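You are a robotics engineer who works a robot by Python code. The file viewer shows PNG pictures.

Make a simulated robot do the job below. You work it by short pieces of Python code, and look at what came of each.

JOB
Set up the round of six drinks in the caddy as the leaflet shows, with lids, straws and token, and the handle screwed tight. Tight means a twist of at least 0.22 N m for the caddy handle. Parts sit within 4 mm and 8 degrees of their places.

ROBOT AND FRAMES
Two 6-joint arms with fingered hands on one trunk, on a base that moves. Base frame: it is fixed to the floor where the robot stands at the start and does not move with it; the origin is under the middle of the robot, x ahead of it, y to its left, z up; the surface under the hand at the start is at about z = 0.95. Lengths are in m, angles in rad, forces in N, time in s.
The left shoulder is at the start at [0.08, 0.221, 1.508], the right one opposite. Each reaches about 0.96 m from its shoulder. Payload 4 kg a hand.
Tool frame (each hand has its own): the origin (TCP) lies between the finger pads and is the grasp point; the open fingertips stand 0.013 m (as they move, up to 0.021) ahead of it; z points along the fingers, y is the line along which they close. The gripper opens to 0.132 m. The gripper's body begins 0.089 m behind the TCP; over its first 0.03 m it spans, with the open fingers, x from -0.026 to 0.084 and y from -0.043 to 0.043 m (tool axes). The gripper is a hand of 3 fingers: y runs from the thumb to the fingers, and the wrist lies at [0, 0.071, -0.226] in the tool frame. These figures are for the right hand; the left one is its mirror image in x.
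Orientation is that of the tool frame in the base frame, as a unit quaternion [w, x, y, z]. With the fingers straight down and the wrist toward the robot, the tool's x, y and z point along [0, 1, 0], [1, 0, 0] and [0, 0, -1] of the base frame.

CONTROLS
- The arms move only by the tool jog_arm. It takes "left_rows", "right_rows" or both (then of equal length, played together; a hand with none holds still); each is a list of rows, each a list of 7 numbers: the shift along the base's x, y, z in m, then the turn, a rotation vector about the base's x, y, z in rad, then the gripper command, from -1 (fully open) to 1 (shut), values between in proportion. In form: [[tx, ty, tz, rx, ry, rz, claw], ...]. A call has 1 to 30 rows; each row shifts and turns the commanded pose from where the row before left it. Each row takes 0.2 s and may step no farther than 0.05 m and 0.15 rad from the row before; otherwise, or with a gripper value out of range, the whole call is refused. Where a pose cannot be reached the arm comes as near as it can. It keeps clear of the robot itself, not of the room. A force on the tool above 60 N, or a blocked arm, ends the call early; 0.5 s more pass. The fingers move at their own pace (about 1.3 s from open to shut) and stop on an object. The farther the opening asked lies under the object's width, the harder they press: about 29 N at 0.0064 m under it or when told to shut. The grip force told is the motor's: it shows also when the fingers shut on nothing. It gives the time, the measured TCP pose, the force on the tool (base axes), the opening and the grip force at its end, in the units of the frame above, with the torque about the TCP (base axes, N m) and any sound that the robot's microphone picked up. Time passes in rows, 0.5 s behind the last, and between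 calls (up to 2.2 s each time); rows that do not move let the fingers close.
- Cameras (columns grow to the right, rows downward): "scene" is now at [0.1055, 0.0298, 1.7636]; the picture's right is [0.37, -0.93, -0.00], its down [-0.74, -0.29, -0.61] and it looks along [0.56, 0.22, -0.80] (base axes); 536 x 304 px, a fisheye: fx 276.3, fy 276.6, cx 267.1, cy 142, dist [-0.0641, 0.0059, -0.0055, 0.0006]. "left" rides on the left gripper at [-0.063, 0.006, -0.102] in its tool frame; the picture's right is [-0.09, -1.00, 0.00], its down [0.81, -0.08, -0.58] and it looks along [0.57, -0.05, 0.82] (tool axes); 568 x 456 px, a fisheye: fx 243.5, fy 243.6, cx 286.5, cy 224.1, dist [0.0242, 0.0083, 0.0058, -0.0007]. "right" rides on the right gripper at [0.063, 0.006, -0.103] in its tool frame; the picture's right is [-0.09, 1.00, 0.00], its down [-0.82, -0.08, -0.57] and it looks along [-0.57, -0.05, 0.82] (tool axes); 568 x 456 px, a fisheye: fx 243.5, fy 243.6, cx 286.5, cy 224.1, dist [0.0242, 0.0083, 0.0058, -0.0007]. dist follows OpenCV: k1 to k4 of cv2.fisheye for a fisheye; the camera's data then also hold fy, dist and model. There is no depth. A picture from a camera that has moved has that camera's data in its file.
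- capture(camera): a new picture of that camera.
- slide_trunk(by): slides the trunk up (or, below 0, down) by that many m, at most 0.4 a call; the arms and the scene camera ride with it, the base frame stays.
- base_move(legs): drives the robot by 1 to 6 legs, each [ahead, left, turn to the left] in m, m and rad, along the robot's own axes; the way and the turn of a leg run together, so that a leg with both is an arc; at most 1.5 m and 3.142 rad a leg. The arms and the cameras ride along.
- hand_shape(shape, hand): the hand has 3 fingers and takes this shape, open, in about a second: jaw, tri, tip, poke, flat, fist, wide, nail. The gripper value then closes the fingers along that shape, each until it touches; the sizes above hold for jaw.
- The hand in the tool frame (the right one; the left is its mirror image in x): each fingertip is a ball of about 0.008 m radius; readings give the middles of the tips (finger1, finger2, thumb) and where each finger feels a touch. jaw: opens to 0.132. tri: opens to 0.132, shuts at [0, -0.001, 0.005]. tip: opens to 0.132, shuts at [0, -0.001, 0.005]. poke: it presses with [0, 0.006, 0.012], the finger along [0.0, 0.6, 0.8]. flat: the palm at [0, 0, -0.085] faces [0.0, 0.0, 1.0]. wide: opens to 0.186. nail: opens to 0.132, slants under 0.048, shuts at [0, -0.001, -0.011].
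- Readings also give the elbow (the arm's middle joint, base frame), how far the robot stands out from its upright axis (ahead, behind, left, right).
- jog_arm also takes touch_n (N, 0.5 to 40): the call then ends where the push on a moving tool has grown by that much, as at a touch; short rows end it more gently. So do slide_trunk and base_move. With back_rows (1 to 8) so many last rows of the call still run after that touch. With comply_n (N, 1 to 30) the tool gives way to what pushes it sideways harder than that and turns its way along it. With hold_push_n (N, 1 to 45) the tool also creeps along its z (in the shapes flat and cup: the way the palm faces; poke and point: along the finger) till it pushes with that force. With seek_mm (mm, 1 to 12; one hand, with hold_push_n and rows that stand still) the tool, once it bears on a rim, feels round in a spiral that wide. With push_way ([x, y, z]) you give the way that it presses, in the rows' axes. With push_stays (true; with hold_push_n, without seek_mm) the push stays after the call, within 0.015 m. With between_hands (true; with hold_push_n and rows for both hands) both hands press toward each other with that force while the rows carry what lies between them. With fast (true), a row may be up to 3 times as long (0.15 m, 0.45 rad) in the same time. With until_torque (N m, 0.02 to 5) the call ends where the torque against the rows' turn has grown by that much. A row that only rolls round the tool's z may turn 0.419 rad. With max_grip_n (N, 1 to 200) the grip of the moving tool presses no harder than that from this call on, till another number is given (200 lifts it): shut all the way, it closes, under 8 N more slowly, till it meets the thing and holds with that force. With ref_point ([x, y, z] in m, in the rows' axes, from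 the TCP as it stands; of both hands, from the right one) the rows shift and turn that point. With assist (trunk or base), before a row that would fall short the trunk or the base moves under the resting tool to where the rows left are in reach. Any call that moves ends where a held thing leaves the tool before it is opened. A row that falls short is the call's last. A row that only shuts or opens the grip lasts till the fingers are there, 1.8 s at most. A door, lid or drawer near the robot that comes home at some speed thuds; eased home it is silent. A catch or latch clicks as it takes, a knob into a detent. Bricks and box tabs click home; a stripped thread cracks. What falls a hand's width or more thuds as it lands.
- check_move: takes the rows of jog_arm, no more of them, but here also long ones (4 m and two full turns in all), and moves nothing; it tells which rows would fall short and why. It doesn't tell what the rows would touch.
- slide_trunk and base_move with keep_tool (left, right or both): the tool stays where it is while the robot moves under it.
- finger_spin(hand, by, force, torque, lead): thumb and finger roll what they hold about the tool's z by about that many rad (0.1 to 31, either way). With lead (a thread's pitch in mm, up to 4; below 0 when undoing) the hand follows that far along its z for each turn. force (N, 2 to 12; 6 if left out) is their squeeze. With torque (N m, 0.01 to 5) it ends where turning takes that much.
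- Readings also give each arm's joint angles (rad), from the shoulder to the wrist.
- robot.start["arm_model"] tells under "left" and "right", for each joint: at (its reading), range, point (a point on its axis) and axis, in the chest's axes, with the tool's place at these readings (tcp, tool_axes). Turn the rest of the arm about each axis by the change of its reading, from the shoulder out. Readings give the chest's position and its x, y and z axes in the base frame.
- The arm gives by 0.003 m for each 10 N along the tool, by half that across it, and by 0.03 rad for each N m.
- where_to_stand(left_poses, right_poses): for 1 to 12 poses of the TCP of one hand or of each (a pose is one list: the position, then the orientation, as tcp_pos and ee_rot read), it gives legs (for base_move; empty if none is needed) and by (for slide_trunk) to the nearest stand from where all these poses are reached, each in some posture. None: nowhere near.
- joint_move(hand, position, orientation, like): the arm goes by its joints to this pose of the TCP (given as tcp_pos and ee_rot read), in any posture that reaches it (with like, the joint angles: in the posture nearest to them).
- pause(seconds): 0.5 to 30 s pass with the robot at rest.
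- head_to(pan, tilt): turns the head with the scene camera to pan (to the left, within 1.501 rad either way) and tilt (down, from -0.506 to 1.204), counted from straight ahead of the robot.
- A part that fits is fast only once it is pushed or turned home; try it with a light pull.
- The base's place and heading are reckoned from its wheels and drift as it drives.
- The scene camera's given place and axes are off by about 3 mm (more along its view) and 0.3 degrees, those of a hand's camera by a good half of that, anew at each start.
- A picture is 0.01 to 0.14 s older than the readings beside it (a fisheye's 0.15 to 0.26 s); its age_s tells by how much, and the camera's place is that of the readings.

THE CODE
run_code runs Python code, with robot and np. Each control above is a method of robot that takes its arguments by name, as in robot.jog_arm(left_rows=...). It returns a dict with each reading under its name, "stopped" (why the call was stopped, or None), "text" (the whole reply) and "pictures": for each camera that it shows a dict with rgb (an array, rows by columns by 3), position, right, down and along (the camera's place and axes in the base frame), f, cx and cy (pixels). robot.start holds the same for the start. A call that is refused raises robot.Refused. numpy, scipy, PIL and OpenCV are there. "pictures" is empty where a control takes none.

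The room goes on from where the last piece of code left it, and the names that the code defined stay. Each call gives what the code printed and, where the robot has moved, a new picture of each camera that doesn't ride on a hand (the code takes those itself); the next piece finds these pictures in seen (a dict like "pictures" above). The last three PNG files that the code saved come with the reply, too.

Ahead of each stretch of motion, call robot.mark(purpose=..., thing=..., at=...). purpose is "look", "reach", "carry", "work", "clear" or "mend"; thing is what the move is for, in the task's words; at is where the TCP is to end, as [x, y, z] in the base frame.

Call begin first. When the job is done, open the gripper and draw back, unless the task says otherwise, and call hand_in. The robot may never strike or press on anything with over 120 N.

Request:
begin()

```text
The code runs in /workdir/runs/start0.
clock: 0.0
left_tcp_pos: [0.533, 0.6864, 1.1171]
left_ee_rot: [-0.003, 0.686, 0.685, 0.247]
left_force: [0.4, 0.5, 0.4]
left_torque: [-0.03, 0.02, -0.03]
left_width: 0.1319
left_grasp_force: 0.1
left_shape: jaw
left_fingertips: [[-0.0122, 0.0737, 0.0047], [0.0116, 0.0741, 0.0051], [0.0003, -0.0753, 0.0044]]
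left_joint angles: [0.717, 0.646, 0.0, 1.361, -0.531, -2.014, -0.822]
left_elbow: [0.2738, 0.3893, 1.233]
right_tcp_pos: [0.6652, -0.1468, 0.9857]
right_ee_rot: [0.0, 0.707, 0.707, -0.001]
right_force: [0.3, -0.2, 1.0]
right_torque: [-0.02, 0.02, 0.01]
right_width: 0.1318
right_grasp_force: 0.0
right_shape: jaw
right_fingertips: [[0.0116, 0.0743, 0.0054], [-0.0115, 0.0736, 0.0047], [0.0008, -0.0753, 0.0043]]
right_joint angles: [-0.11, 0.988, 0.0, 0.337, 0.079, -2.018, 0.119]
right_elbow: [0.4125, -0.1851, 1.3349]
trunk travel left (down, up): [-0.761, 0.079]
robot x, y, heading: [-0.0002, -0.0004, 0.004]
stands out: [0.795, 0.29, 0.706, 0.298]
chest position: [0.0057, 0.0017, 1.5085]
chest axes: [[1.0, 0.0, -0.0035], [0.0, 1.0, -0.0013], [0.0035, 0.0013, 1.0]]
head pan, tilt: [0.377, 0.916]
at 0 s; pictures: scene
```

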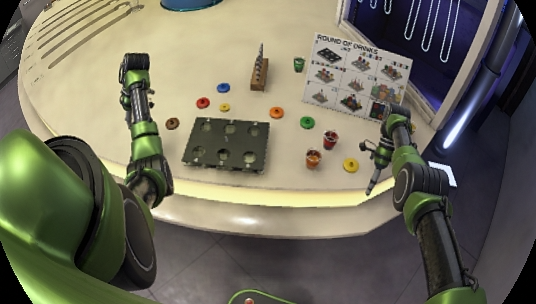

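```python
from PIL import Image
import cv2, json
print(robot.start.keys())
def save(p,name,s=1):
    im=Image.fromarray(p['rgb'])
    if s!=1: im=im.resize((int(im.width*s),int(im.height*s)),Image.LANCZOS)
    im.save(name)
for c in ['scene','left','right']:
    r=robot.capture(camera=c)
    p=r['pictures'][c]
    print(c,{k:v for k,v in p.items() if k!='rgb'})
    save(p,c+'.png',3 if c=='scene' else 2)
print(r['text'])
print(robot.start['arm_model'])
```

```text
dict_keys(['stopped', 'text', 'clock', 'left_tcp_pos', 'left_ee_rot', 'left_force', 'left_torque', 'left_width', 'left_grasp_force', 'left_shape', 'left_fingertips', 'left_joint angles', 'left_elbow', 'right_tcp_pos', 'right_ee_rot', 'right_force', 'right_torque', 'right_width', 'right_grasp_force', 'right_shape', 'right_fingertips', 'right_joint angles', 'right_elbow', 'trunk travel left (down, up)', 'robot x, y, heading', 'stands out', 'chest position', 'chest axes', 'head pan, tilt', 'pictures', 'arm_model'])
scene {'position': array([0.1055, 0.0298, 1.7636]), 'right': array([ 3.688e-01, -9.295e-01, -1.000e-04]), 'down': array([-0.7394, -0.2933, -0.606 ]), 'along': array([ 0.5633,  0.2235, -0.7955]), 'f': 276.3, 'cx': 267.1, 'cy': 142.0, 'fy': 276.6, 'dist': array([-0.0641,  0.0059, -0.0055,  0.0006]), 'model': 'fisheye', 'age_s': 0.206}
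left {'position': array([0.5086, 0.5917, 1.1886]), 'right': array([-0.9314, -0.0239, -0.3633]), 'down': array([-0.3115,  0.5692,  0.7609]), 'along': array([ 0.1885,  0.8219, -0.5375]), 'f': 243.5, 'cx': 286.5, 'cy': 224.1, 'fy': 243.6, 'dist': array([ 0.0242,  0.0083,  0.0058, -0.0007]), 'model': 'fisheye', 'age_s': 0.198}
right {'position': array([ 0.6724, -0.086 ,  1.0882]), 'right': array([ 0.9959, -0.0904, -0.0023]), 'down': array([-0.0725, -0.8142,  0.5761]), 'along': array([-0.054 , -0.5735, -0.8173]), 'f': 243.5, 'cx': 286.5, 'cy': 224.1, 'fy': 243.6, 'dist': array([ 0.0242,  0.0083,  0.0058, -0.0007]), 'model': 'fisheye', 'age_s': 0.214}
taken
{'left': {'at': [0.71663, 0.6463, 0.0, 1.36136, -0.53041, -2.01498, -0.82257], 'range': [[-1.8675, 1.8675], [-1.15192, 2.16421], [0.0, 0.0], [0.03491, 2.56563], [-2.86234, 2.86234], [-2.00713, 2.00713], [-3.00197, 3.00197]], 'point': [[0.0744, 0.2187, 0.1043], [0.0747, 0.2188, 0.0007], [0.1262, 0.2635, -0.0889], [0.2689, 0.3874, -0.2749], [0.3557, 0.4631, -0.2626], [0.5143, 0.6014, -0.1634], [0.4903, 0.6228, -0.2256]], 'axis': [[-0.0035, -0.0013, 1.0], [0.6568, -0.7541, 0.0013], [0.0, 0.0, 0.0], [0.6568, -0.7541, 0.0013], [-0.6818, -0.5945, -0.4263], [0.7295, -0.5093, -0.4565], [0.342, -0.3063, 0.8884]], 'slides': [False, False, False, False, False, False, False], 'tcp': [0.5248, 0.684, -0.3847], 'tool_axes': [[-0.0622, 0.9359, 0.3467], [0.9381, -0.0638, 0.3405], [0.3407, 0.3464, -0.874]]}, 'right': {'at': [-0.10978, 0.98786, 0.0, 0.33772, 0.07819, -2.0176, 0.11781], 'range': [[-1.8675, 1.8675], [-1.15192, 2.16421], [0.0, 0.0], [0.03491, 2.56563], [-2.86234, 2.86234], [-2.00713, 2.00713], [-3.00197, 3.00197]], 'point': [[0.0744, -0.223, 0.1037], [0.0748, -0.2228, 0.0001], [0.1683, -0.2125, -0.0615], [0.4073, -0.186, -0.1734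], [0.5039, -0.1753, -0.2365], [0.7283, -0.1505, -0.2921], [0.6836, -0.1505, -0.346]], 'axis': [[0.0035, 0.0013, -1.0], [0.1095, -0.994, -0.0009], [0.0, 0.0, 0.0], [0.1095, -0.994, -0.0009], [0.9651, 0.1065, -0.2393], [0.0906, -0.9929, -0.0768], [-0.6387, 0.0012, -0.7695]], 'slides': [False, False, False, False, False, False, False], 'tcp': [0.6588, -0.1502, -0.5181], 'tool_axes': [[-0.0001, 1.0, 0.0017], [1.0, 0.0001, 0.0053], [0.0053, 0.0017, -1.0]]}}
at 0 s; pictures: scene.png, left.png, right.png
```

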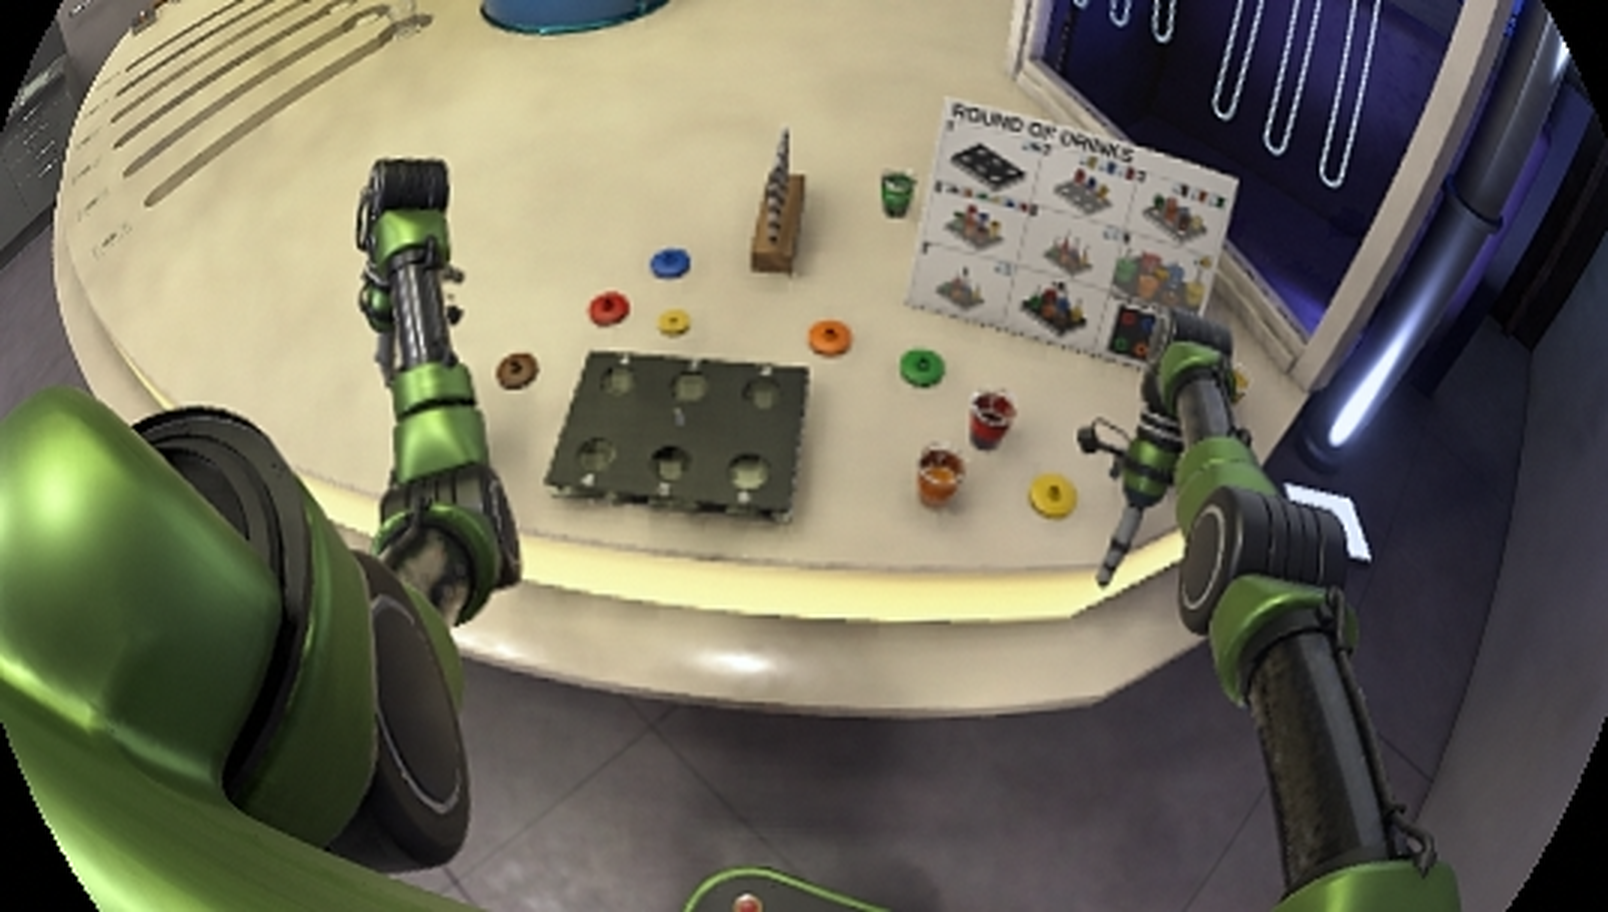

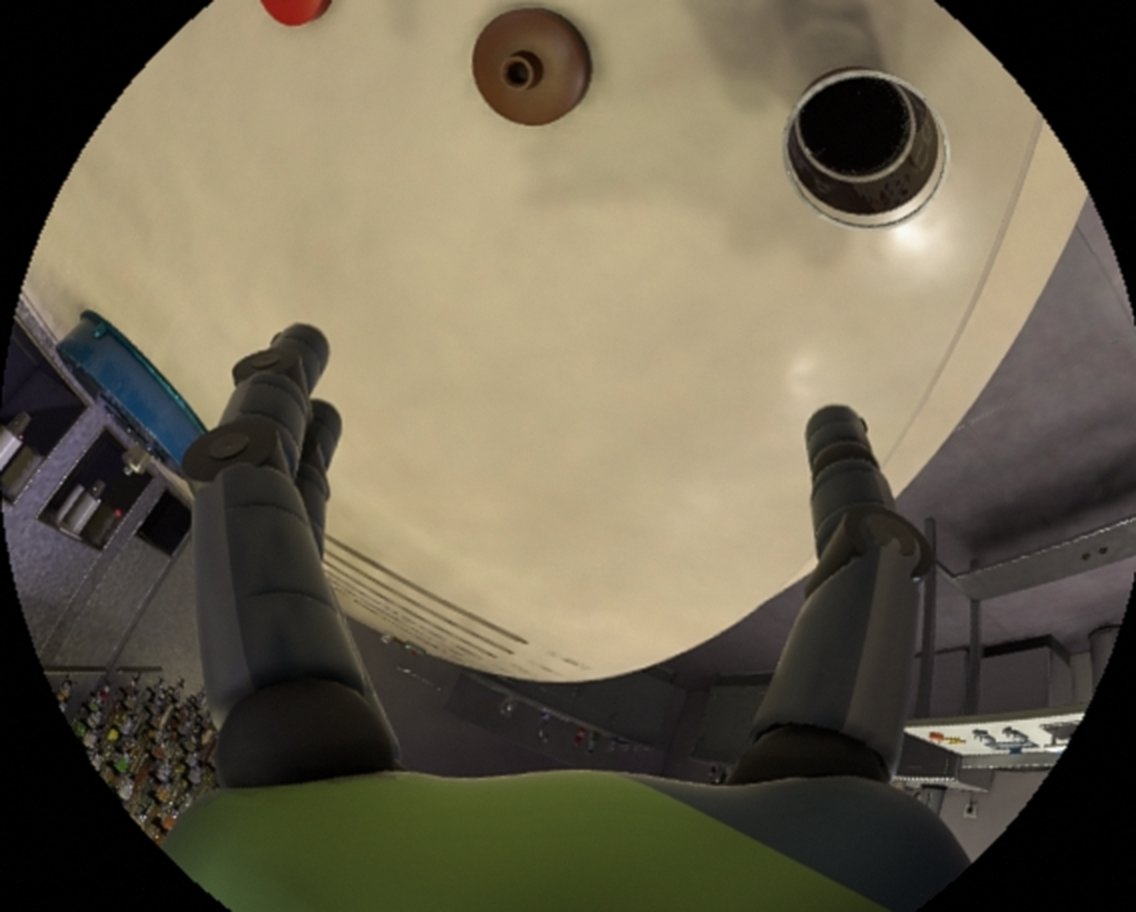

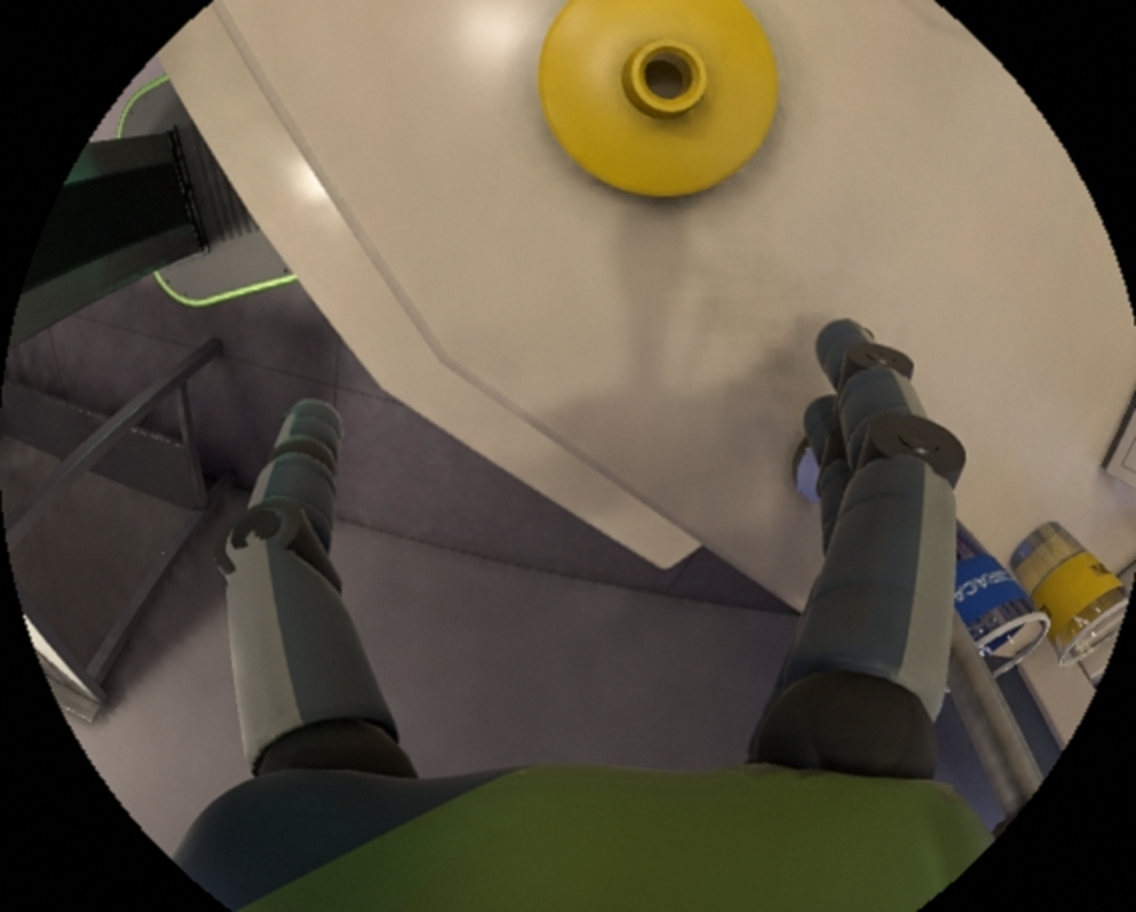

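```python
from scipy.spatial.transform import Rotation as Rot
def cap(c):
    return robot.capture(camera=c)['pictures'][c]
def ray(p,u,v):
    K=np.array([[p['f'],0,p['cx']],[0,p['fy'],p['cy']],[0,0,1.]])
    x=(u-p['cx'])/p['f']; y=(v-p['cy'])/p['fy']
    td=np.hypot(x,y); k=p['dist']; t=td
    for _ in range(20):
        f=t*(1+k[0]*t**2+k[1]*t**4+k[2]*t**6+k[3]*t**8)-td
        df=1+3*k[0]*t**2+5*k[1]*t**4+7*k[2]*t**6+9*k[3]*t**8
        t-=f/df
    s=np.sin(t)/td if td>1e-9 else 1
    d=x*s*np.array(p['right'])+y*s*np.array(p['down'])+np.cos(t)*np.array(p['along'])
    return d/np.linalg.norm(d)
def onz(p,u,v,z):
    d=ray(p,u,v); o=np.array(p['position']); return o+d*(z-o[2])/d[2]
def proj(p,X):
    X=np.asarray(X,float); D=X-np.array(p['position'])
    x=D@np.array(p['right']); y=D@np.array(p['down']); z=D@np.array(p['along'])
    r=np.hypot(x,y); t=np.arctan2(r,z); k=p['dist']
    td=t*(1+k[0]*t**2+k[1]*t**4+k[2]*t**6+k[3]*t**8)
    s=td/np.maximum(r,1e-12)
    return np.stack([p['cx']+p['f']*x*s,p['cy']+p['fy']*y*s],-1)
def crop(p,box,s,name):
    im=Image.fromarray(p['rgb']).crop(box); im=im.resize((im.width*s,im.height*s),Image.BICUBIC); im.save(name)
def ortho(p,x0,x1,y0,y1,z,res=0.0005):
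    xs=np.arange(x1,x0,-res); ys=np.arange(y1,y0,-res)
    X,Y=np.meshgrid(xs,ys,indexing='ij')
    uv=proj(p,np.stack([X,Y,np.full_like(X,z)],-1)).astype(np.float32)
    return cv2.remap(p['rgb'],uv[...,0],uv[...,1],cv2.INTER_CUBIC)
S0=cap('scene'); L0=cap('left'); R0=cap('right')
crop(S0,(295,25,425,130),10,'a.png')
crop(S0,(155,35,375,185),7,'b.png')
for n,uv in dict(brownlid=(172,123),redlid=(203,103),bluelid=(223,87.5),token=(224.5,107),orlid=(276.5,112.5),grlid=(307.5,122.5),yelid=(351,165),orcup=(312,166),redcup=(329,147),grcup=(298.5,70),c1=(197,117),c2=(269.5,122),c3=(265,171),c4=(182,162),leaf1=(302,100),rack=(258,90)).items():
    print(n,onz(S0,*uv,0.95).round(3))
```

```text
brownlid [0.628 0.659 0.95 ]
redlid [0.775 0.591 0.95 ]
bluelid [0.894 0.556 0.95 ]
token [0.786 0.491 0.95 ]
orlid [0.835 0.278 0.95 ]
grlid [0.831 0.146 0.95 ]
yelid [ 0.696 -0.062  0.95 ]
orcup [0.641 0.073 0.95 ]
redcup [0.745 0.035 0.95 ]
grcup [1.142 0.278 0.95 ]
c1 [0.695 0.573 0.95 ]
c2 [0.777 0.286 0.95 ]
c3 [0.562 0.219 0.95 ]
c4 [0.482 0.513 0.95 ]
leaf1 [0.945 0.203 0.95 ]
rack [0.934 0.401 0.95 ]
at 0 s; pictures: a.png, b.png
```

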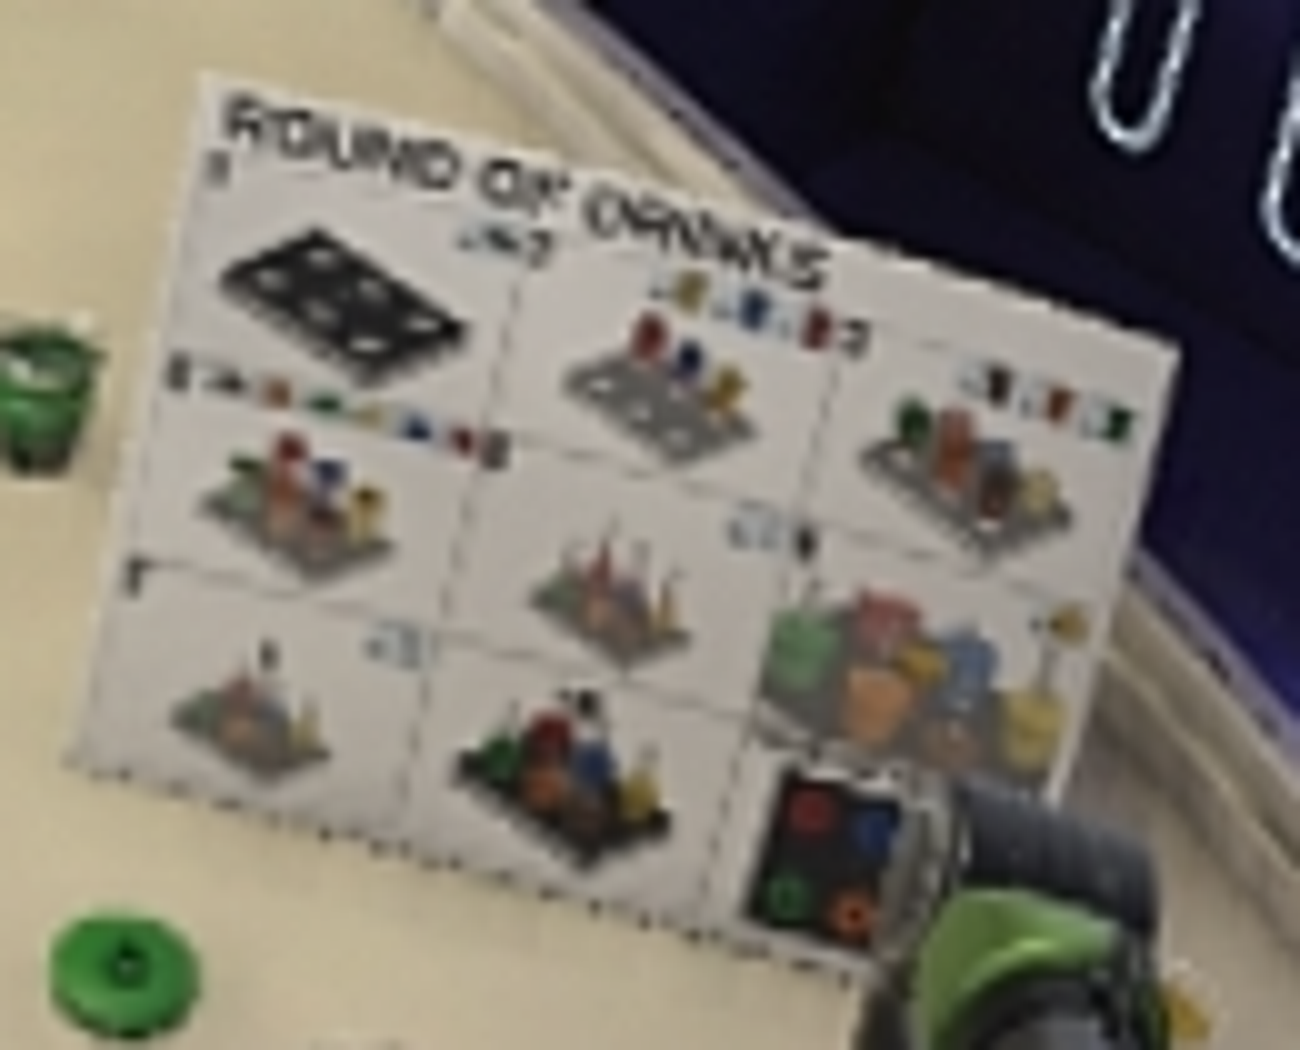

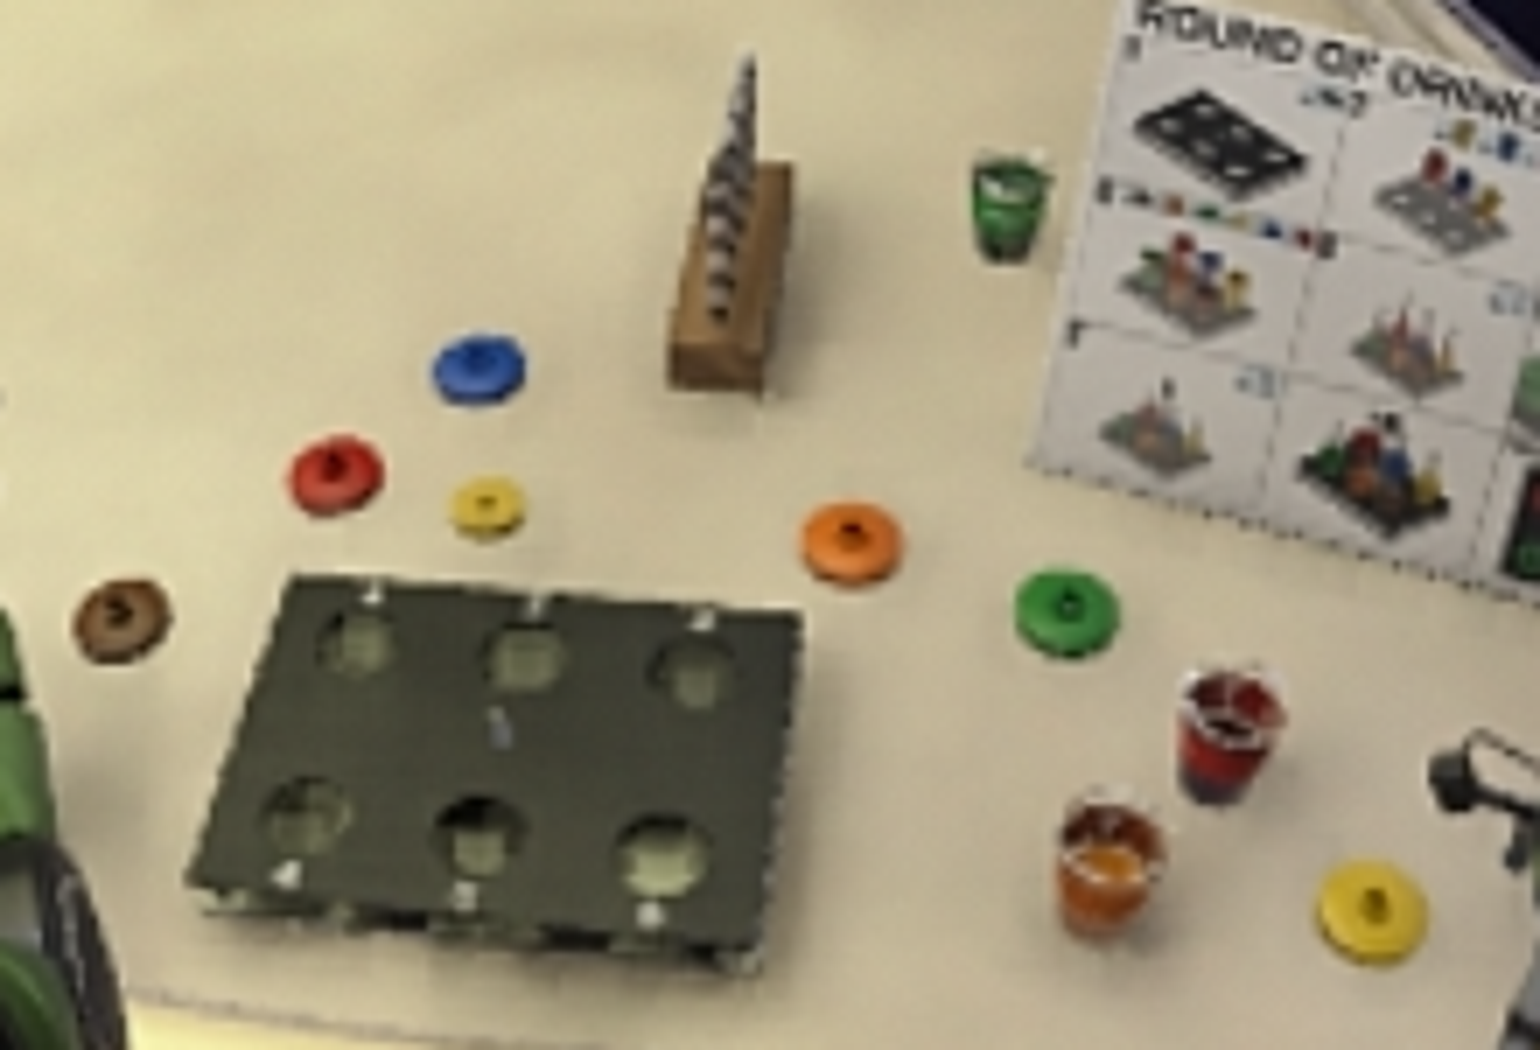

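```python
def tri(obs):
    A=np.zeros((3,3)); b=np.zeros(3)
    for p,u,v in obs:
        d=ray(p,u,v); M=np.eye(3)-np.outer(d,d); A+=M; b+=M@np.array(p['position'])
    X=np.linalg.solve(A,b)
    return X,[np.round(proj(p,X)-[u,v],1) for p,u,v in obs]
print('yel lid top',tri([(S0,155+1373/7-.5,35+903/7-.5),(R0,333,38)]))
print('brown lid top',tri([(S0,155+118/7-.5,35+608/7-.5),(L0,259,36.5)]))
for n,uv in dict(hbase=(410,235),yelcup=(520,272),bluecup=(470,265),corner=(222,179),corner2=(350,273),leafcorner=(553,233)).items():
    print(n,onz(R0,*uv,0.95).round(3), ray(R0,*uv).round(3))
print(ray(R0,510,395), ray(R0,480,320))
print('cola',onz(L0,425,55,0.95),onz(L0,433,73,1.02))
crop(R0,(380,180,568,440),5,'a.png')
crop(S0,(345,85,465,205),8,'b.png')
```

```text
yel lid top (array([ 0.69981112, -0.06374886,  0.9499882 ]), [array([0.9, 0.9]), array([ 3.3, -8.1])])
brown lid top (array([0.6120786 , 0.63965434, 0.98511207]), [array([0., 0.]), array([-0.2, -0. ])])
hbase [ 0.758 -0.202  0.95 ] [ 0.43  -0.58  -0.692]
yelcup [ 0.942 -0.28   0.95 ] [ 0.749 -0.539 -0.384]
bluecup [ 0.841 -0.249  0.95 ] [ 0.619 -0.599 -0.509]
corner [ 0.626 -0.145  0.95 ] [-0.297 -0.373 -0.879]
corner2 [ 0.712 -0.238  0.95 ] [ 0.189 -0.726 -0.661]
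leafcorner [ 0.966 -0.222  0.95 ] [ 0.834 -0.388 -0.392]
[ 0.6414417  -0.76477989 -0.06053321] [ 0.61983293 -0.70873333 -0.33690386]
cola [0.47248063 0.63519224 0.95      ] [0.47460748 0.63198297 1.02      ]
at 0 s; pictures: a.png, b.png
```

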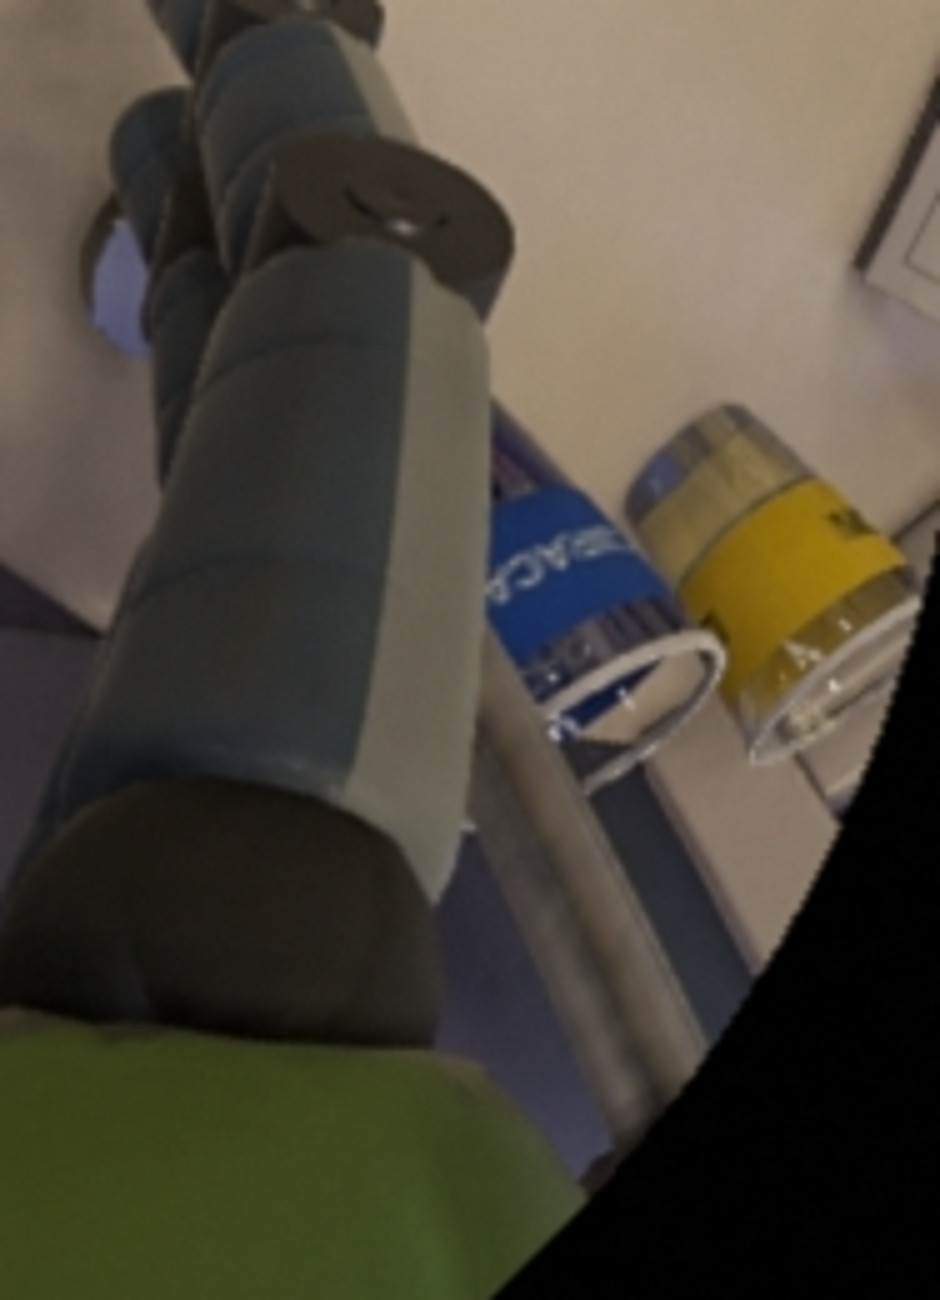

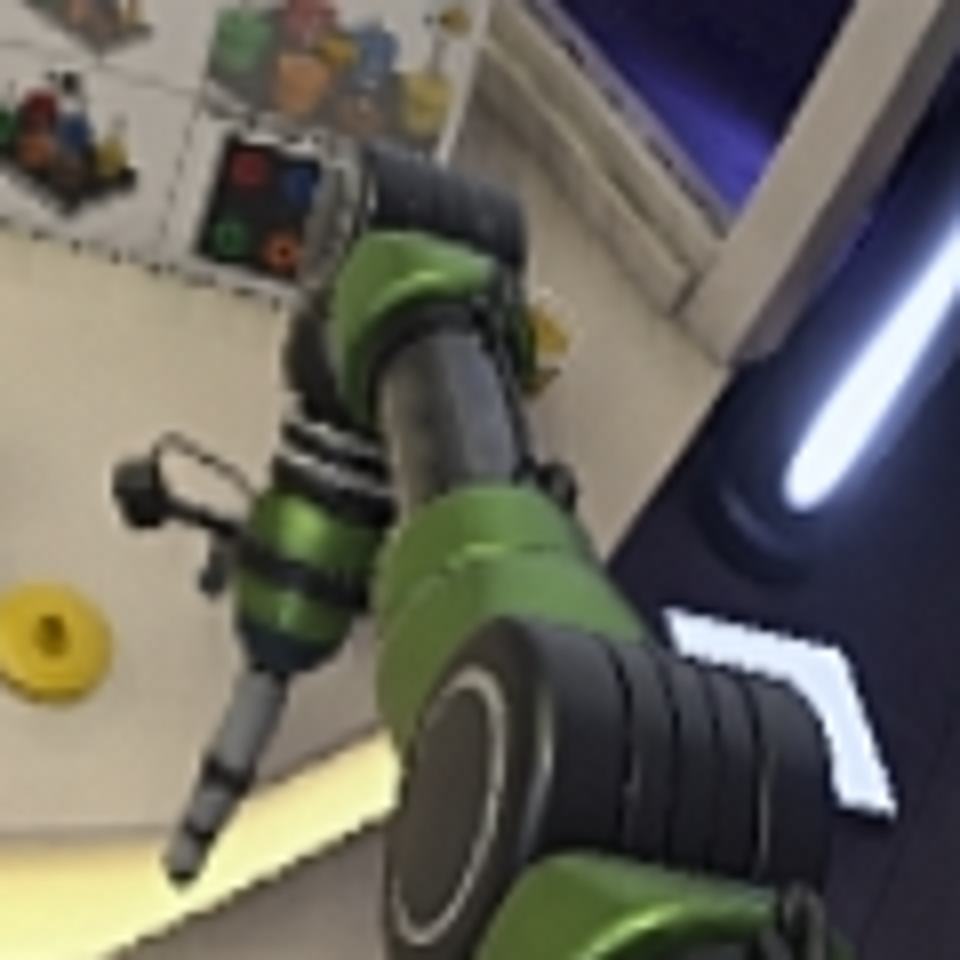

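```python
from scipy.optimize import least_squares
AM=robot.start['arm_model']
def fk(hand,q,full=False):
    m=AM[hand]; R=np.eye(3); t=np.zeros(3); pts=[]
    for i in range(7):
        a=np.array(m['axis'][i]); p=np.array(m['point'][i])
        pts.append(R@p+t)
        if np.linalg.norm(a)<.5: continue
        Ri=Rot.from_rotvec(a/np.linalg.norm(a)*(q[i]-m['at'][i])).as_matrix()
        t=R@(p-Ri@p)+t; R=R@Ri
    T=np.array(m['tool_axes']).T
    u,_,vt=np.linalg.svd(T); T=u@vt
    P=R@np.array(m['tcp'])+t
    return (P,R@T,np.array(pts)) if full else (P,R@T)
def q2R(q): return Rot.from_quat([q[1],q[2],q[3],q[0]]).as_matrix()
def R2q(R):
    q=Rot.from_matrix(R).as_quat(); return [float(q[3]),float(q[0]),float(q[1]),float(q[2])]
def Rz(a): return Rot.from_rotvec([0,0,a]).as_matrix()
RD=np.array([[0,1,0],[1,0,0],[0,0,-1.]]).T
def down(yawdeg): return Rz(np.radians(yawdeg))@RD
idx=[0,1,3,4,5,6]
def ik(hand,P,R,q0,chest=(0.0057,0.0017,1.5085,0)):
    C=Rz(chest[3]); Pc=C.T@(np.array(P)-np.array(chest[:3])); Rc=C.T@R
    rg=np.array(AM[hand]['range'])[idx]
    def f(x):
        q=np.zeros(7); q[idx]=x; p,r=fk(hand,q)
        return np.r_[p-Pc,0.2*Rot.from_matrix(r@Rc.T).as_rotvec()]
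    x0=np.clip(np.array(q0)[idx],rg[:,0]+1e-3,rg[:,1]-1e-3)
    s=least_squares(f,x0,bounds=(rg[:,0],rg[:,1]),max_nfev=60)
    q=np.zeros(7); q[idx]=s.x
    return q,np.linalg.norm(s.fun)
st=robot.start
print(fk('right',st['right_joint angles'],True))
np.set_printoptions(precision=4,suppress=True,linewidth=160)
for yaw in [0,30,60,90,120,150,180,-30,-60,-90,-120,-150]:
    pass
q=st['right_joint angles']
for sgn in (1,-1):
    q=st['right_joint angles']
    for yaw in range(0,271,30):
        q,e=ik('right',[0.66,-0.05,1.1],down(sgn*yaw),q); print(sgn*yaw,q.round(2),round(e,4))
o=ortho(S0,0.2,1.4,-0.5,1.0,0.95,0.001); Image.fromarray(o).save('a.png')
for uv in [(200,228),(250,235),(310,238),(367,234),(400,218)]: print(uv,onz(S0,*uv,0),onz(S0,*uv,0.95))
for uv in [(200,198),(250,204),(310,207),(357,205),(392,190)]: print(uv,onz(S0,*uv,0.95))
for uv in [(250,290),(230,300),(290,302)]: print(uv,onz(S0,*uv,0.25),onz(S0,*uv,0.1))
```

```text
(array([ 0.65850031, -0.15001944, -0.51816649]), array([[ 7.55190432e-04,  9.99990727e-01,  4.23983137e-03],
       [ 9.99998403e-01, -7.62050884e-04,  1.61671318e-03],
       [ 1.61992916e-03,  4.23860367e-03, -9.99989705e-01]]), array([[ 7.44000000e-02, -2.23000000e-01,  1.03700000e-01],
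       [ 7.47999856e-02, -2.22799992e-01,  9.99999604e-05],
       [ 1.68306307e-01, -2.12478535e-01, -6.14868115e-02],
       [ 4.07316076e-01, -1.85924354e-01, -1.73353097e-01],
       [ 5.03877339e-01, -1.75207118e-01, -2.36509438e-01],
       [ 7.28239800e-01, -1.50361251e-01, -2.92240299e-01],
       [ 6.83482705e-01, -1.50327121e-01, -3.46092888e-01]]))
0 [-0.26  1.28  0.    0.03  0.18 -2.01  0.29] 0.0185
30 [-0.31  1.28  0.    0.03 -0.15 -2.01 -0.24] 0.0192
60 [-0.36  1.28  0.    0.03 -0.45 -1.95 -0.72] 0.0231
90 [-0.4   1.27  0.    0.03 -0.64 -1.76 -1.16] 0.0415
120 [-0.41  1.27  0.    0.03 -0.71 -1.52 -1.58] 0.0646
150 [-0.39  1.27  0.    0.03 -0.61 -1.26 -2.06] 0.0872
180 [-0.33  1.28  0.    0.03 -0.28 -1.06 -2.71] 0.1023
210 [-0.36  1.27  0.    0.03 -0.19 -1.   -3.  ] 0.1212
240 [-0.46  1.24  0.    0.03 -0.38 -0.94 -3.  ] 0.1851
270 [-0.56  1.14  0.    0.03 -0.68 -0.77 -3.  ] 0.2608
0 [-0.26  1.28  0.    0.03  0.18 -2.01  0.29] 0.0185
-30 [-0.21  1.28  0.    0.03  0.47 -1.93  0.76] 0.0246
-60 [-0.18  1.27  0.    0.03  0.65 -1.74  1.2 ] 0.0436
-90 [-0.17  1.27  0.    0.03  0.71 -1.5   1.62] 0.0669
-120 [-0.19  1.27  0.    0.03  0.59 -1.24  2.12] 0.0891
-150 [-0.25  1.28  0.    0.03  0.23 -1.04  2.78] 0.1031
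-180 [-0.2   1.27  0.    0.03  0.2  -1.    3.  ] 0.126
-210 [-0.11  1.23  0.    0.03  0.4  -0.93  3.  ] 0.1923
-240 [-0.01  1.13  0.    0.03  0.72 -0.74  3.  ] 0.268
-270 [-0.4   1.27  0.    0.03  2.5   1.76  1.98] 0.0414
(200, 228) [0.499  0.6794 0.    ] [0.287  0.3295 0.95  ]
(250, 235) [0.592 0.345 0.   ] [0.33   0.1752 0.95  ]
(310, 238) [ 0.714  -0.0358  0.    ] [ 0.3862 -0.0005  0.95  ]
(367, 234) [ 0.864  -0.4161  0.    ] [ 0.4554 -0.1759  0.95  ]
(400, 218) [ 1.06   -0.6511  0.    ] [ 0.5459 -0.2843  0.95  ]
(200, 198) [0.3822 0.3795 0.95  ]
(250, 204) [0.4282 0.2171 0.95  ]
(310, 207) [0.4879 0.0326 0.95  ]
(357, 205) [ 0.5469 -0.1177  0.95  ]
(392, 190) [ 0.646  -0.2357  0.95  ]
(250, 290) [0.22   0.1736 0.25  ] [0.2313 0.1879 0.1   ]
(230, 300) [0.1216 0.2489 0.25  ] [0.1231 0.2707 0.1   ]
(290, 302) [ 0.232  -0.0506  0.25  ] [ 0.2445 -0.0585  0.1   ]
at 0 s; pictures: a.png
```

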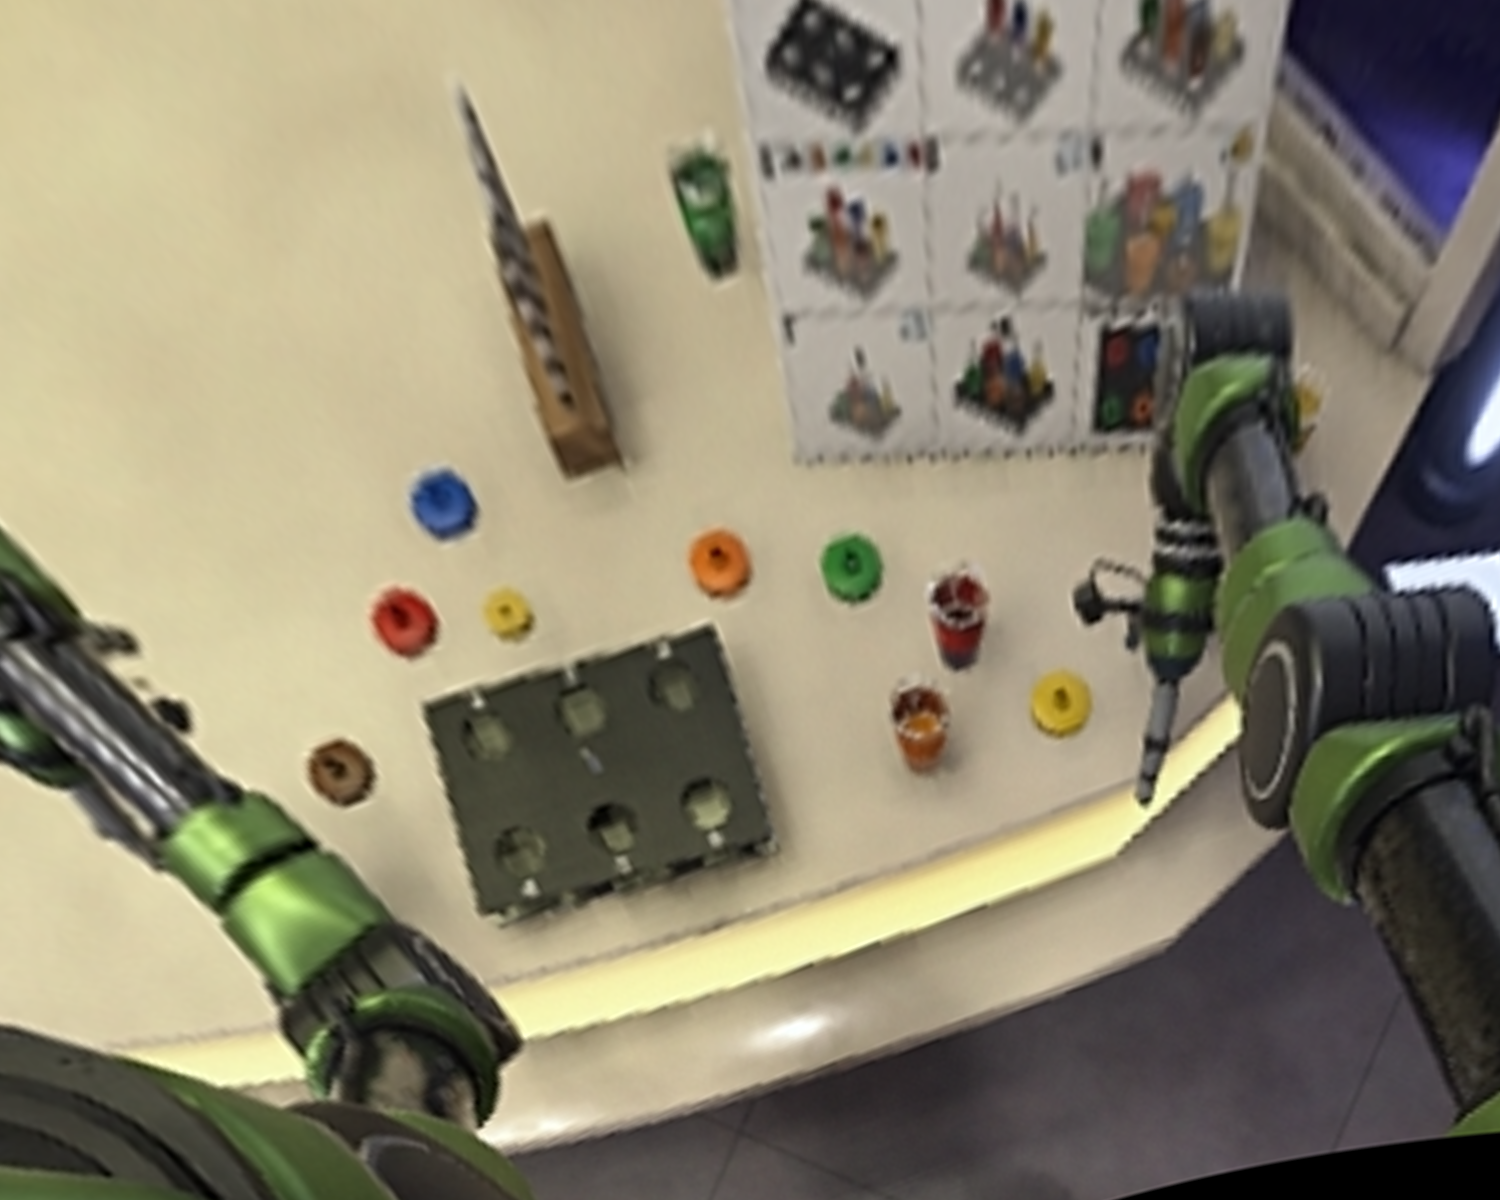

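```python
def ik_all(hand,P,R,chest):
    # analytic-ish multistart
    sols=[]
    C=Rz(chest[3]); Pc=C.T@(np.array(P)-np.array(chest[:3]))
    sy=0.221 if hand=='left' else -0.221
    az=np.arctan2(Pc[1]-sy,Pc[0]-0.075); q1=az if hand=='left' else -az
    for q5,q6,q7 in [(0,-1.3,0),(0.7,-1.3,1.6),(-0.7,-1.3,-1.6),(0.4,-1,2.5),(-0.4,-1,-2.5),(2.3,1.2,-1),(-2.3,1.2,1)]:
        q,e=ik(hand,P,R,[q1,0.7,0,1.2,q5,q6,q7],chest)
        if e<1e-3 and not any(np.abs(q-s).max()<0.05 for s in sols): sols.append(q)
    return sols
import time
t=time.time()
for yaw in range(-180,180,30):
    print(yaw,[s.round(2).tolist() for s in ik_all('right',[0.6,-0.22,1.05],down(yaw),(0.0057,0.0017,1.45,0))])
print(time.time()-t)
for z in (0.15,0.25,0.35):
    print(z,[onz(R0,*uv,z).round(3) for uv in [(87,64),(102,124),(92,151),(147,138),(62,65),(82,39)]])
crop(R0,(0,20,170,190),6,'a.png')
```

```text
-180 []
-150 [[0.08, 0.33, 0.0, 1.85, 0.37, -1.58, 2.66], [0.08, 0.33, 0.0, 1.85, -2.77, 1.58, -0.48]]
-120 [[0.12, 0.4, 0.0, 1.75, 0.65, -1.78, 2.23], [0.12, 0.4, 0.0, 1.75, -2.49, 1.78, -0.91]]
-90 []
-60 []
-30 []
0 []
30 []
60 []
90 []
120 [[-0.13, 0.4, 0.0, 1.75, -0.65, -1.79, -2.23], [-0.13, 0.4, 0.0, 1.75, 2.49, 1.79, 0.91]]
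150 [[-0.08, 0.33, 0.0, 1.85, -0.37, -1.58, -2.66], [-0.08, 0.33, 0.0, 1.85, 2.77, 1.58, 0.48]]
1.7072196006774902
0.15 [array([-0.152,  0.152,  0.15 ]), array([-0.16 , -0.127,  0.15 ]), array([-0.28 , -0.234,  0.15 ]), array([ 0.059, -0.245,  0.15 ]), array([-0.303,  0.203,  0.15 ]), array([-0.149,  0.266,  0.15 ])]
0.25 [array([-0.064,  0.126,  0.25 ]), array([-0.072, -0.123,  0.25 ]), array([-0.179, -0.219,  0.25 ]), array([ 0.124, -0.228,  0.25 ]), array([-0.199,  0.172,  0.25 ]), array([-0.062,  0.228,  0.25 ])]
0.35 [array([0.024, 0.101, 0.35 ]), array([ 0.017, -0.118,  0.35 ]), array([-0.077, -0.203,  0.35 ]), array([ 0.19 , -0.211,  0.35 ]), array([-0.095,  0.142,  0.35 ]), array([0.026, 0.191, 0.35 ])]
at 0 s; pictures: a.png
```

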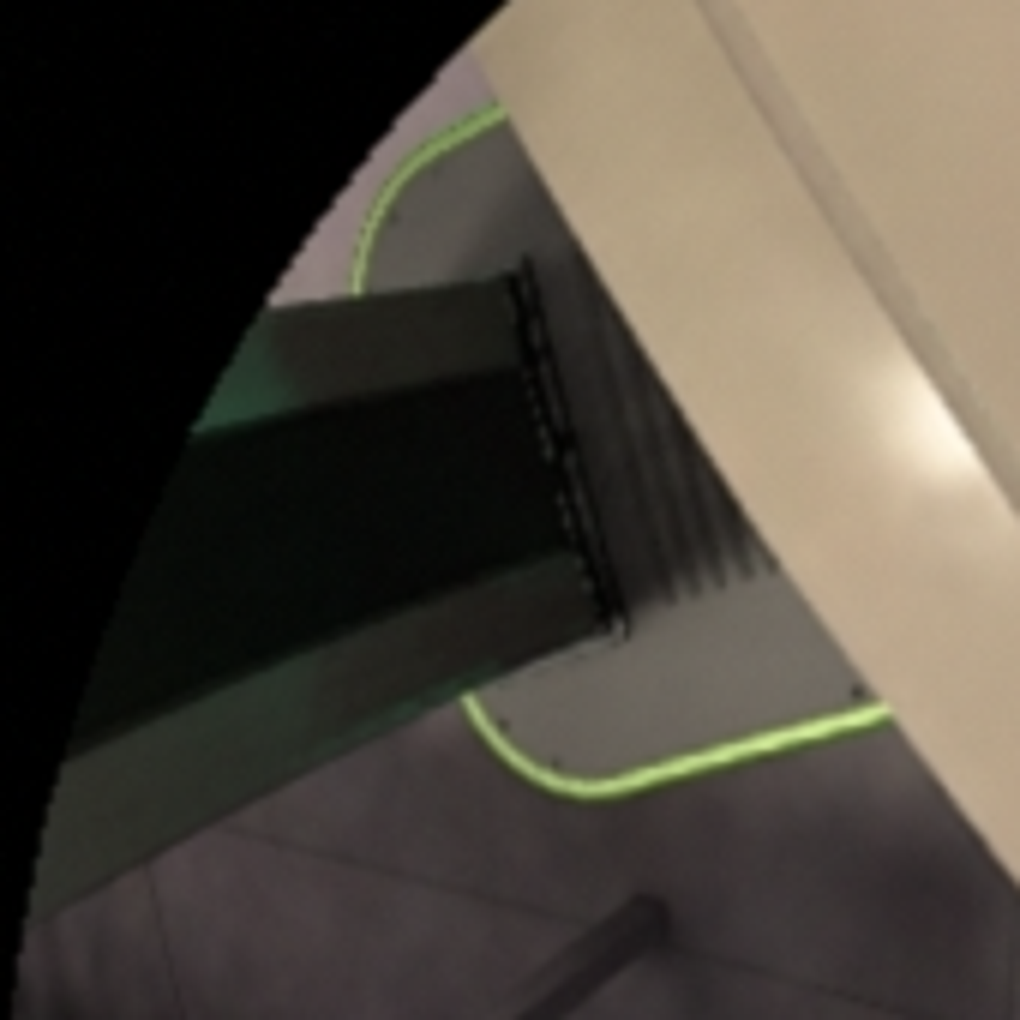

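```python
from scipy.spatial.transform import Slerp
ST=dict(robot.start)
GR={'left':-1.0,'right':-1.0}
def upd(r):
    for k,v in r.items():
        if k not in('pictures','text'): ST[k]=v
    return r
def pose(h): return np.array(ST[h+'_tcp_pos'],float), q2R(ST[h+'_ee_rot'])
def Ry(a): return Rot.from_rotvec([0,a,0]).as_matrix()
def ori(az,tilt,roll): return Rz(np.radians(az))@Ry(-np.radians(tilt))@down(roll)
def claw(w): return float(np.clip(1-2*w/0.132,-1,1))
def dense(P0,R0,g0,wps,blend=0.03):
    # wps: list of (pos,R,grip); polyline with rounded corners
    Ps=[np.array(P0,float)];Rs=[R0];Gs=[g0]
    for w in wps:
        Ps.append(np.array(w[0],float)); Rs.append(Rs[-1] if len(w)<2 or w[1] is None else w[1]); Gs.append(Gs[-1] if len(w)<3 or w[2] is None else w[2])
    n=len(Ps)-1; sl=Slerp(np.arange(n+1),Rot.from_matrix(np.array(Rs)))
    ts=np.linspace(0,n,200*n+1)
    P=np.stack([np.interp(ts,np.arange(n+1),np.array(Ps)[:,k]) for k in range(3)],1)
    for i in range(1,n):
        la=np.linalg.norm(Ps[i]-Ps[i-1]); lb=np.linalg.norm(Ps[i+1]-Ps[i])
        if la<1e-6 or lb<1e-6 or blend<=0: continue
        d=min(blend,la*0.45,lb*0.45); ta=i-d/la; tb=i+d/lb
        A=Ps[i]+(Ps[i-1]-Ps[i])*d/la; B=Ps[i]+(Ps[i+1]-Ps[i])*d/lb
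        m=(ts>=ta)&(ts<=tb); s=np.where(ts[m]<i,0.5*(ts[m]-ta)/(i-ta),0.5+0.5*(ts[m]-i)/(tb-i))[:,None]
        P[m]=(1-s)**2*A+2*s*(1-s)*Ps[i]+s**2*B
    return P,sl(ts),np.interp(ts,np.arange(n+1),Gs)
def mkrows(h,wps,v=0.04,w=0.13,blend=0.03,n=None,start=None,ease=True):
    P0,R0=pose(h) if start is None else start
    P,R,G=dense(P0,R0,GR[h],wps,blend)
    dp=np.linalg.norm(np.diff(P,axis=0),axis=1); dr=(R[1:]*R[:-1].inv()).magnitude()
    c=np.r_[0,np.cumsum(np.maximum(np.maximum(dp/v,dr/w),1e-6))]
    if n is None: n=int(np.ceil(c[-1]+(1.5 if ease else 0)))
    n=max(n,1)
    wt=np.ones(n)
    if ease and n>=3: wt[0]=0.5; wt[-1]=0.35; 
    if ease and n>=5: wt[-2]=0.7
    s=np.r_[0,np.cumsum(wt)]/wt.sum()*c[-1]
    k=np.clip(np.searchsorted(c,s),0,len(c)-1); k[0]=0; k[-1]=len(c)-1
    rows=[]
    for a,b in zip(k[:-1],k[1:]):
        rows.append([*map(float,P[b]-P[a]),*map(float,(R[b]*R[a].inv()).as_rotvec()),float(np.clip(G[b],-1,1))])
    return rows
def brief(r,h):
    P,R=pose(h)
    print(h,'stop:',r.get('stopped'),'pos',P.round(4),'z',R[:,2].round(3),'F',ST.get(h+'_force'),'T',ST.get(h+'_torque'),'w',ST.get(h+'_width'),'gf',ST.get(h+'_grasp_force'),'q',np.round(ST[h+'_joint angles'],2),'chest z',ST['chest position'][2],'t',ST['clock'])
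    extra=[l for l in r['text'].split('\n') if not any(l.startswith(k) for k in ('clock','left_','right_','trunk travel','robot x','stands out','chest ','head pan'))]
    extra+=[l for l in r['text'].split('\n') if l.startswith(h+'_') and 'touch' in l]
    if extra: print('   ',' | '.join(extra))
def jog(h,rows,**kw):
    for i in range(0,len(rows),30):
        r=upd(robot.jog_arm(**{h+'_rows':rows[i:i+30]},**kw)); GR[h]=rows[i:i+30][-1][6]
        if r['stopped']: break
    brief(r,h); return r
def chk(h,rows):
    r=robot.check_move(**{h+'_rows':rows[:30]}); print(len(rows),'rows:',r['text']); return r
rows=mkrows('right',[([0.60,-0.147,1.11],ori(0,28,0)),([0.52,-0.25,1.22],ori(0,40,-50)),([0.50,-0.40,1.27],ori(-10,45,-95))],v=0.045,w=0.14,blend=0.06)
chk('right',rows)
```

```text
19 rows: right hand would fall short: row 1, 2, 3, 4, 5, 6, 7, 8, 9, 10, 11, 12, 13, 14, 15, 16, 17, 18, 19 (row 1: joint 5 at its end (1 is at the shoulder); short by 0.019 m and 0.07 rad; another posture of the arm reaches the last pose; with assist the robot looks for a place from which the rows are in reach)
right fingertips at the last pose, as now bent (base frame): [[0.491, -0.477, 1.272], [0.475, -0.472, 1.255], [0.517, -0.33, 1.273]]
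at 0 s; pictures: scene
```

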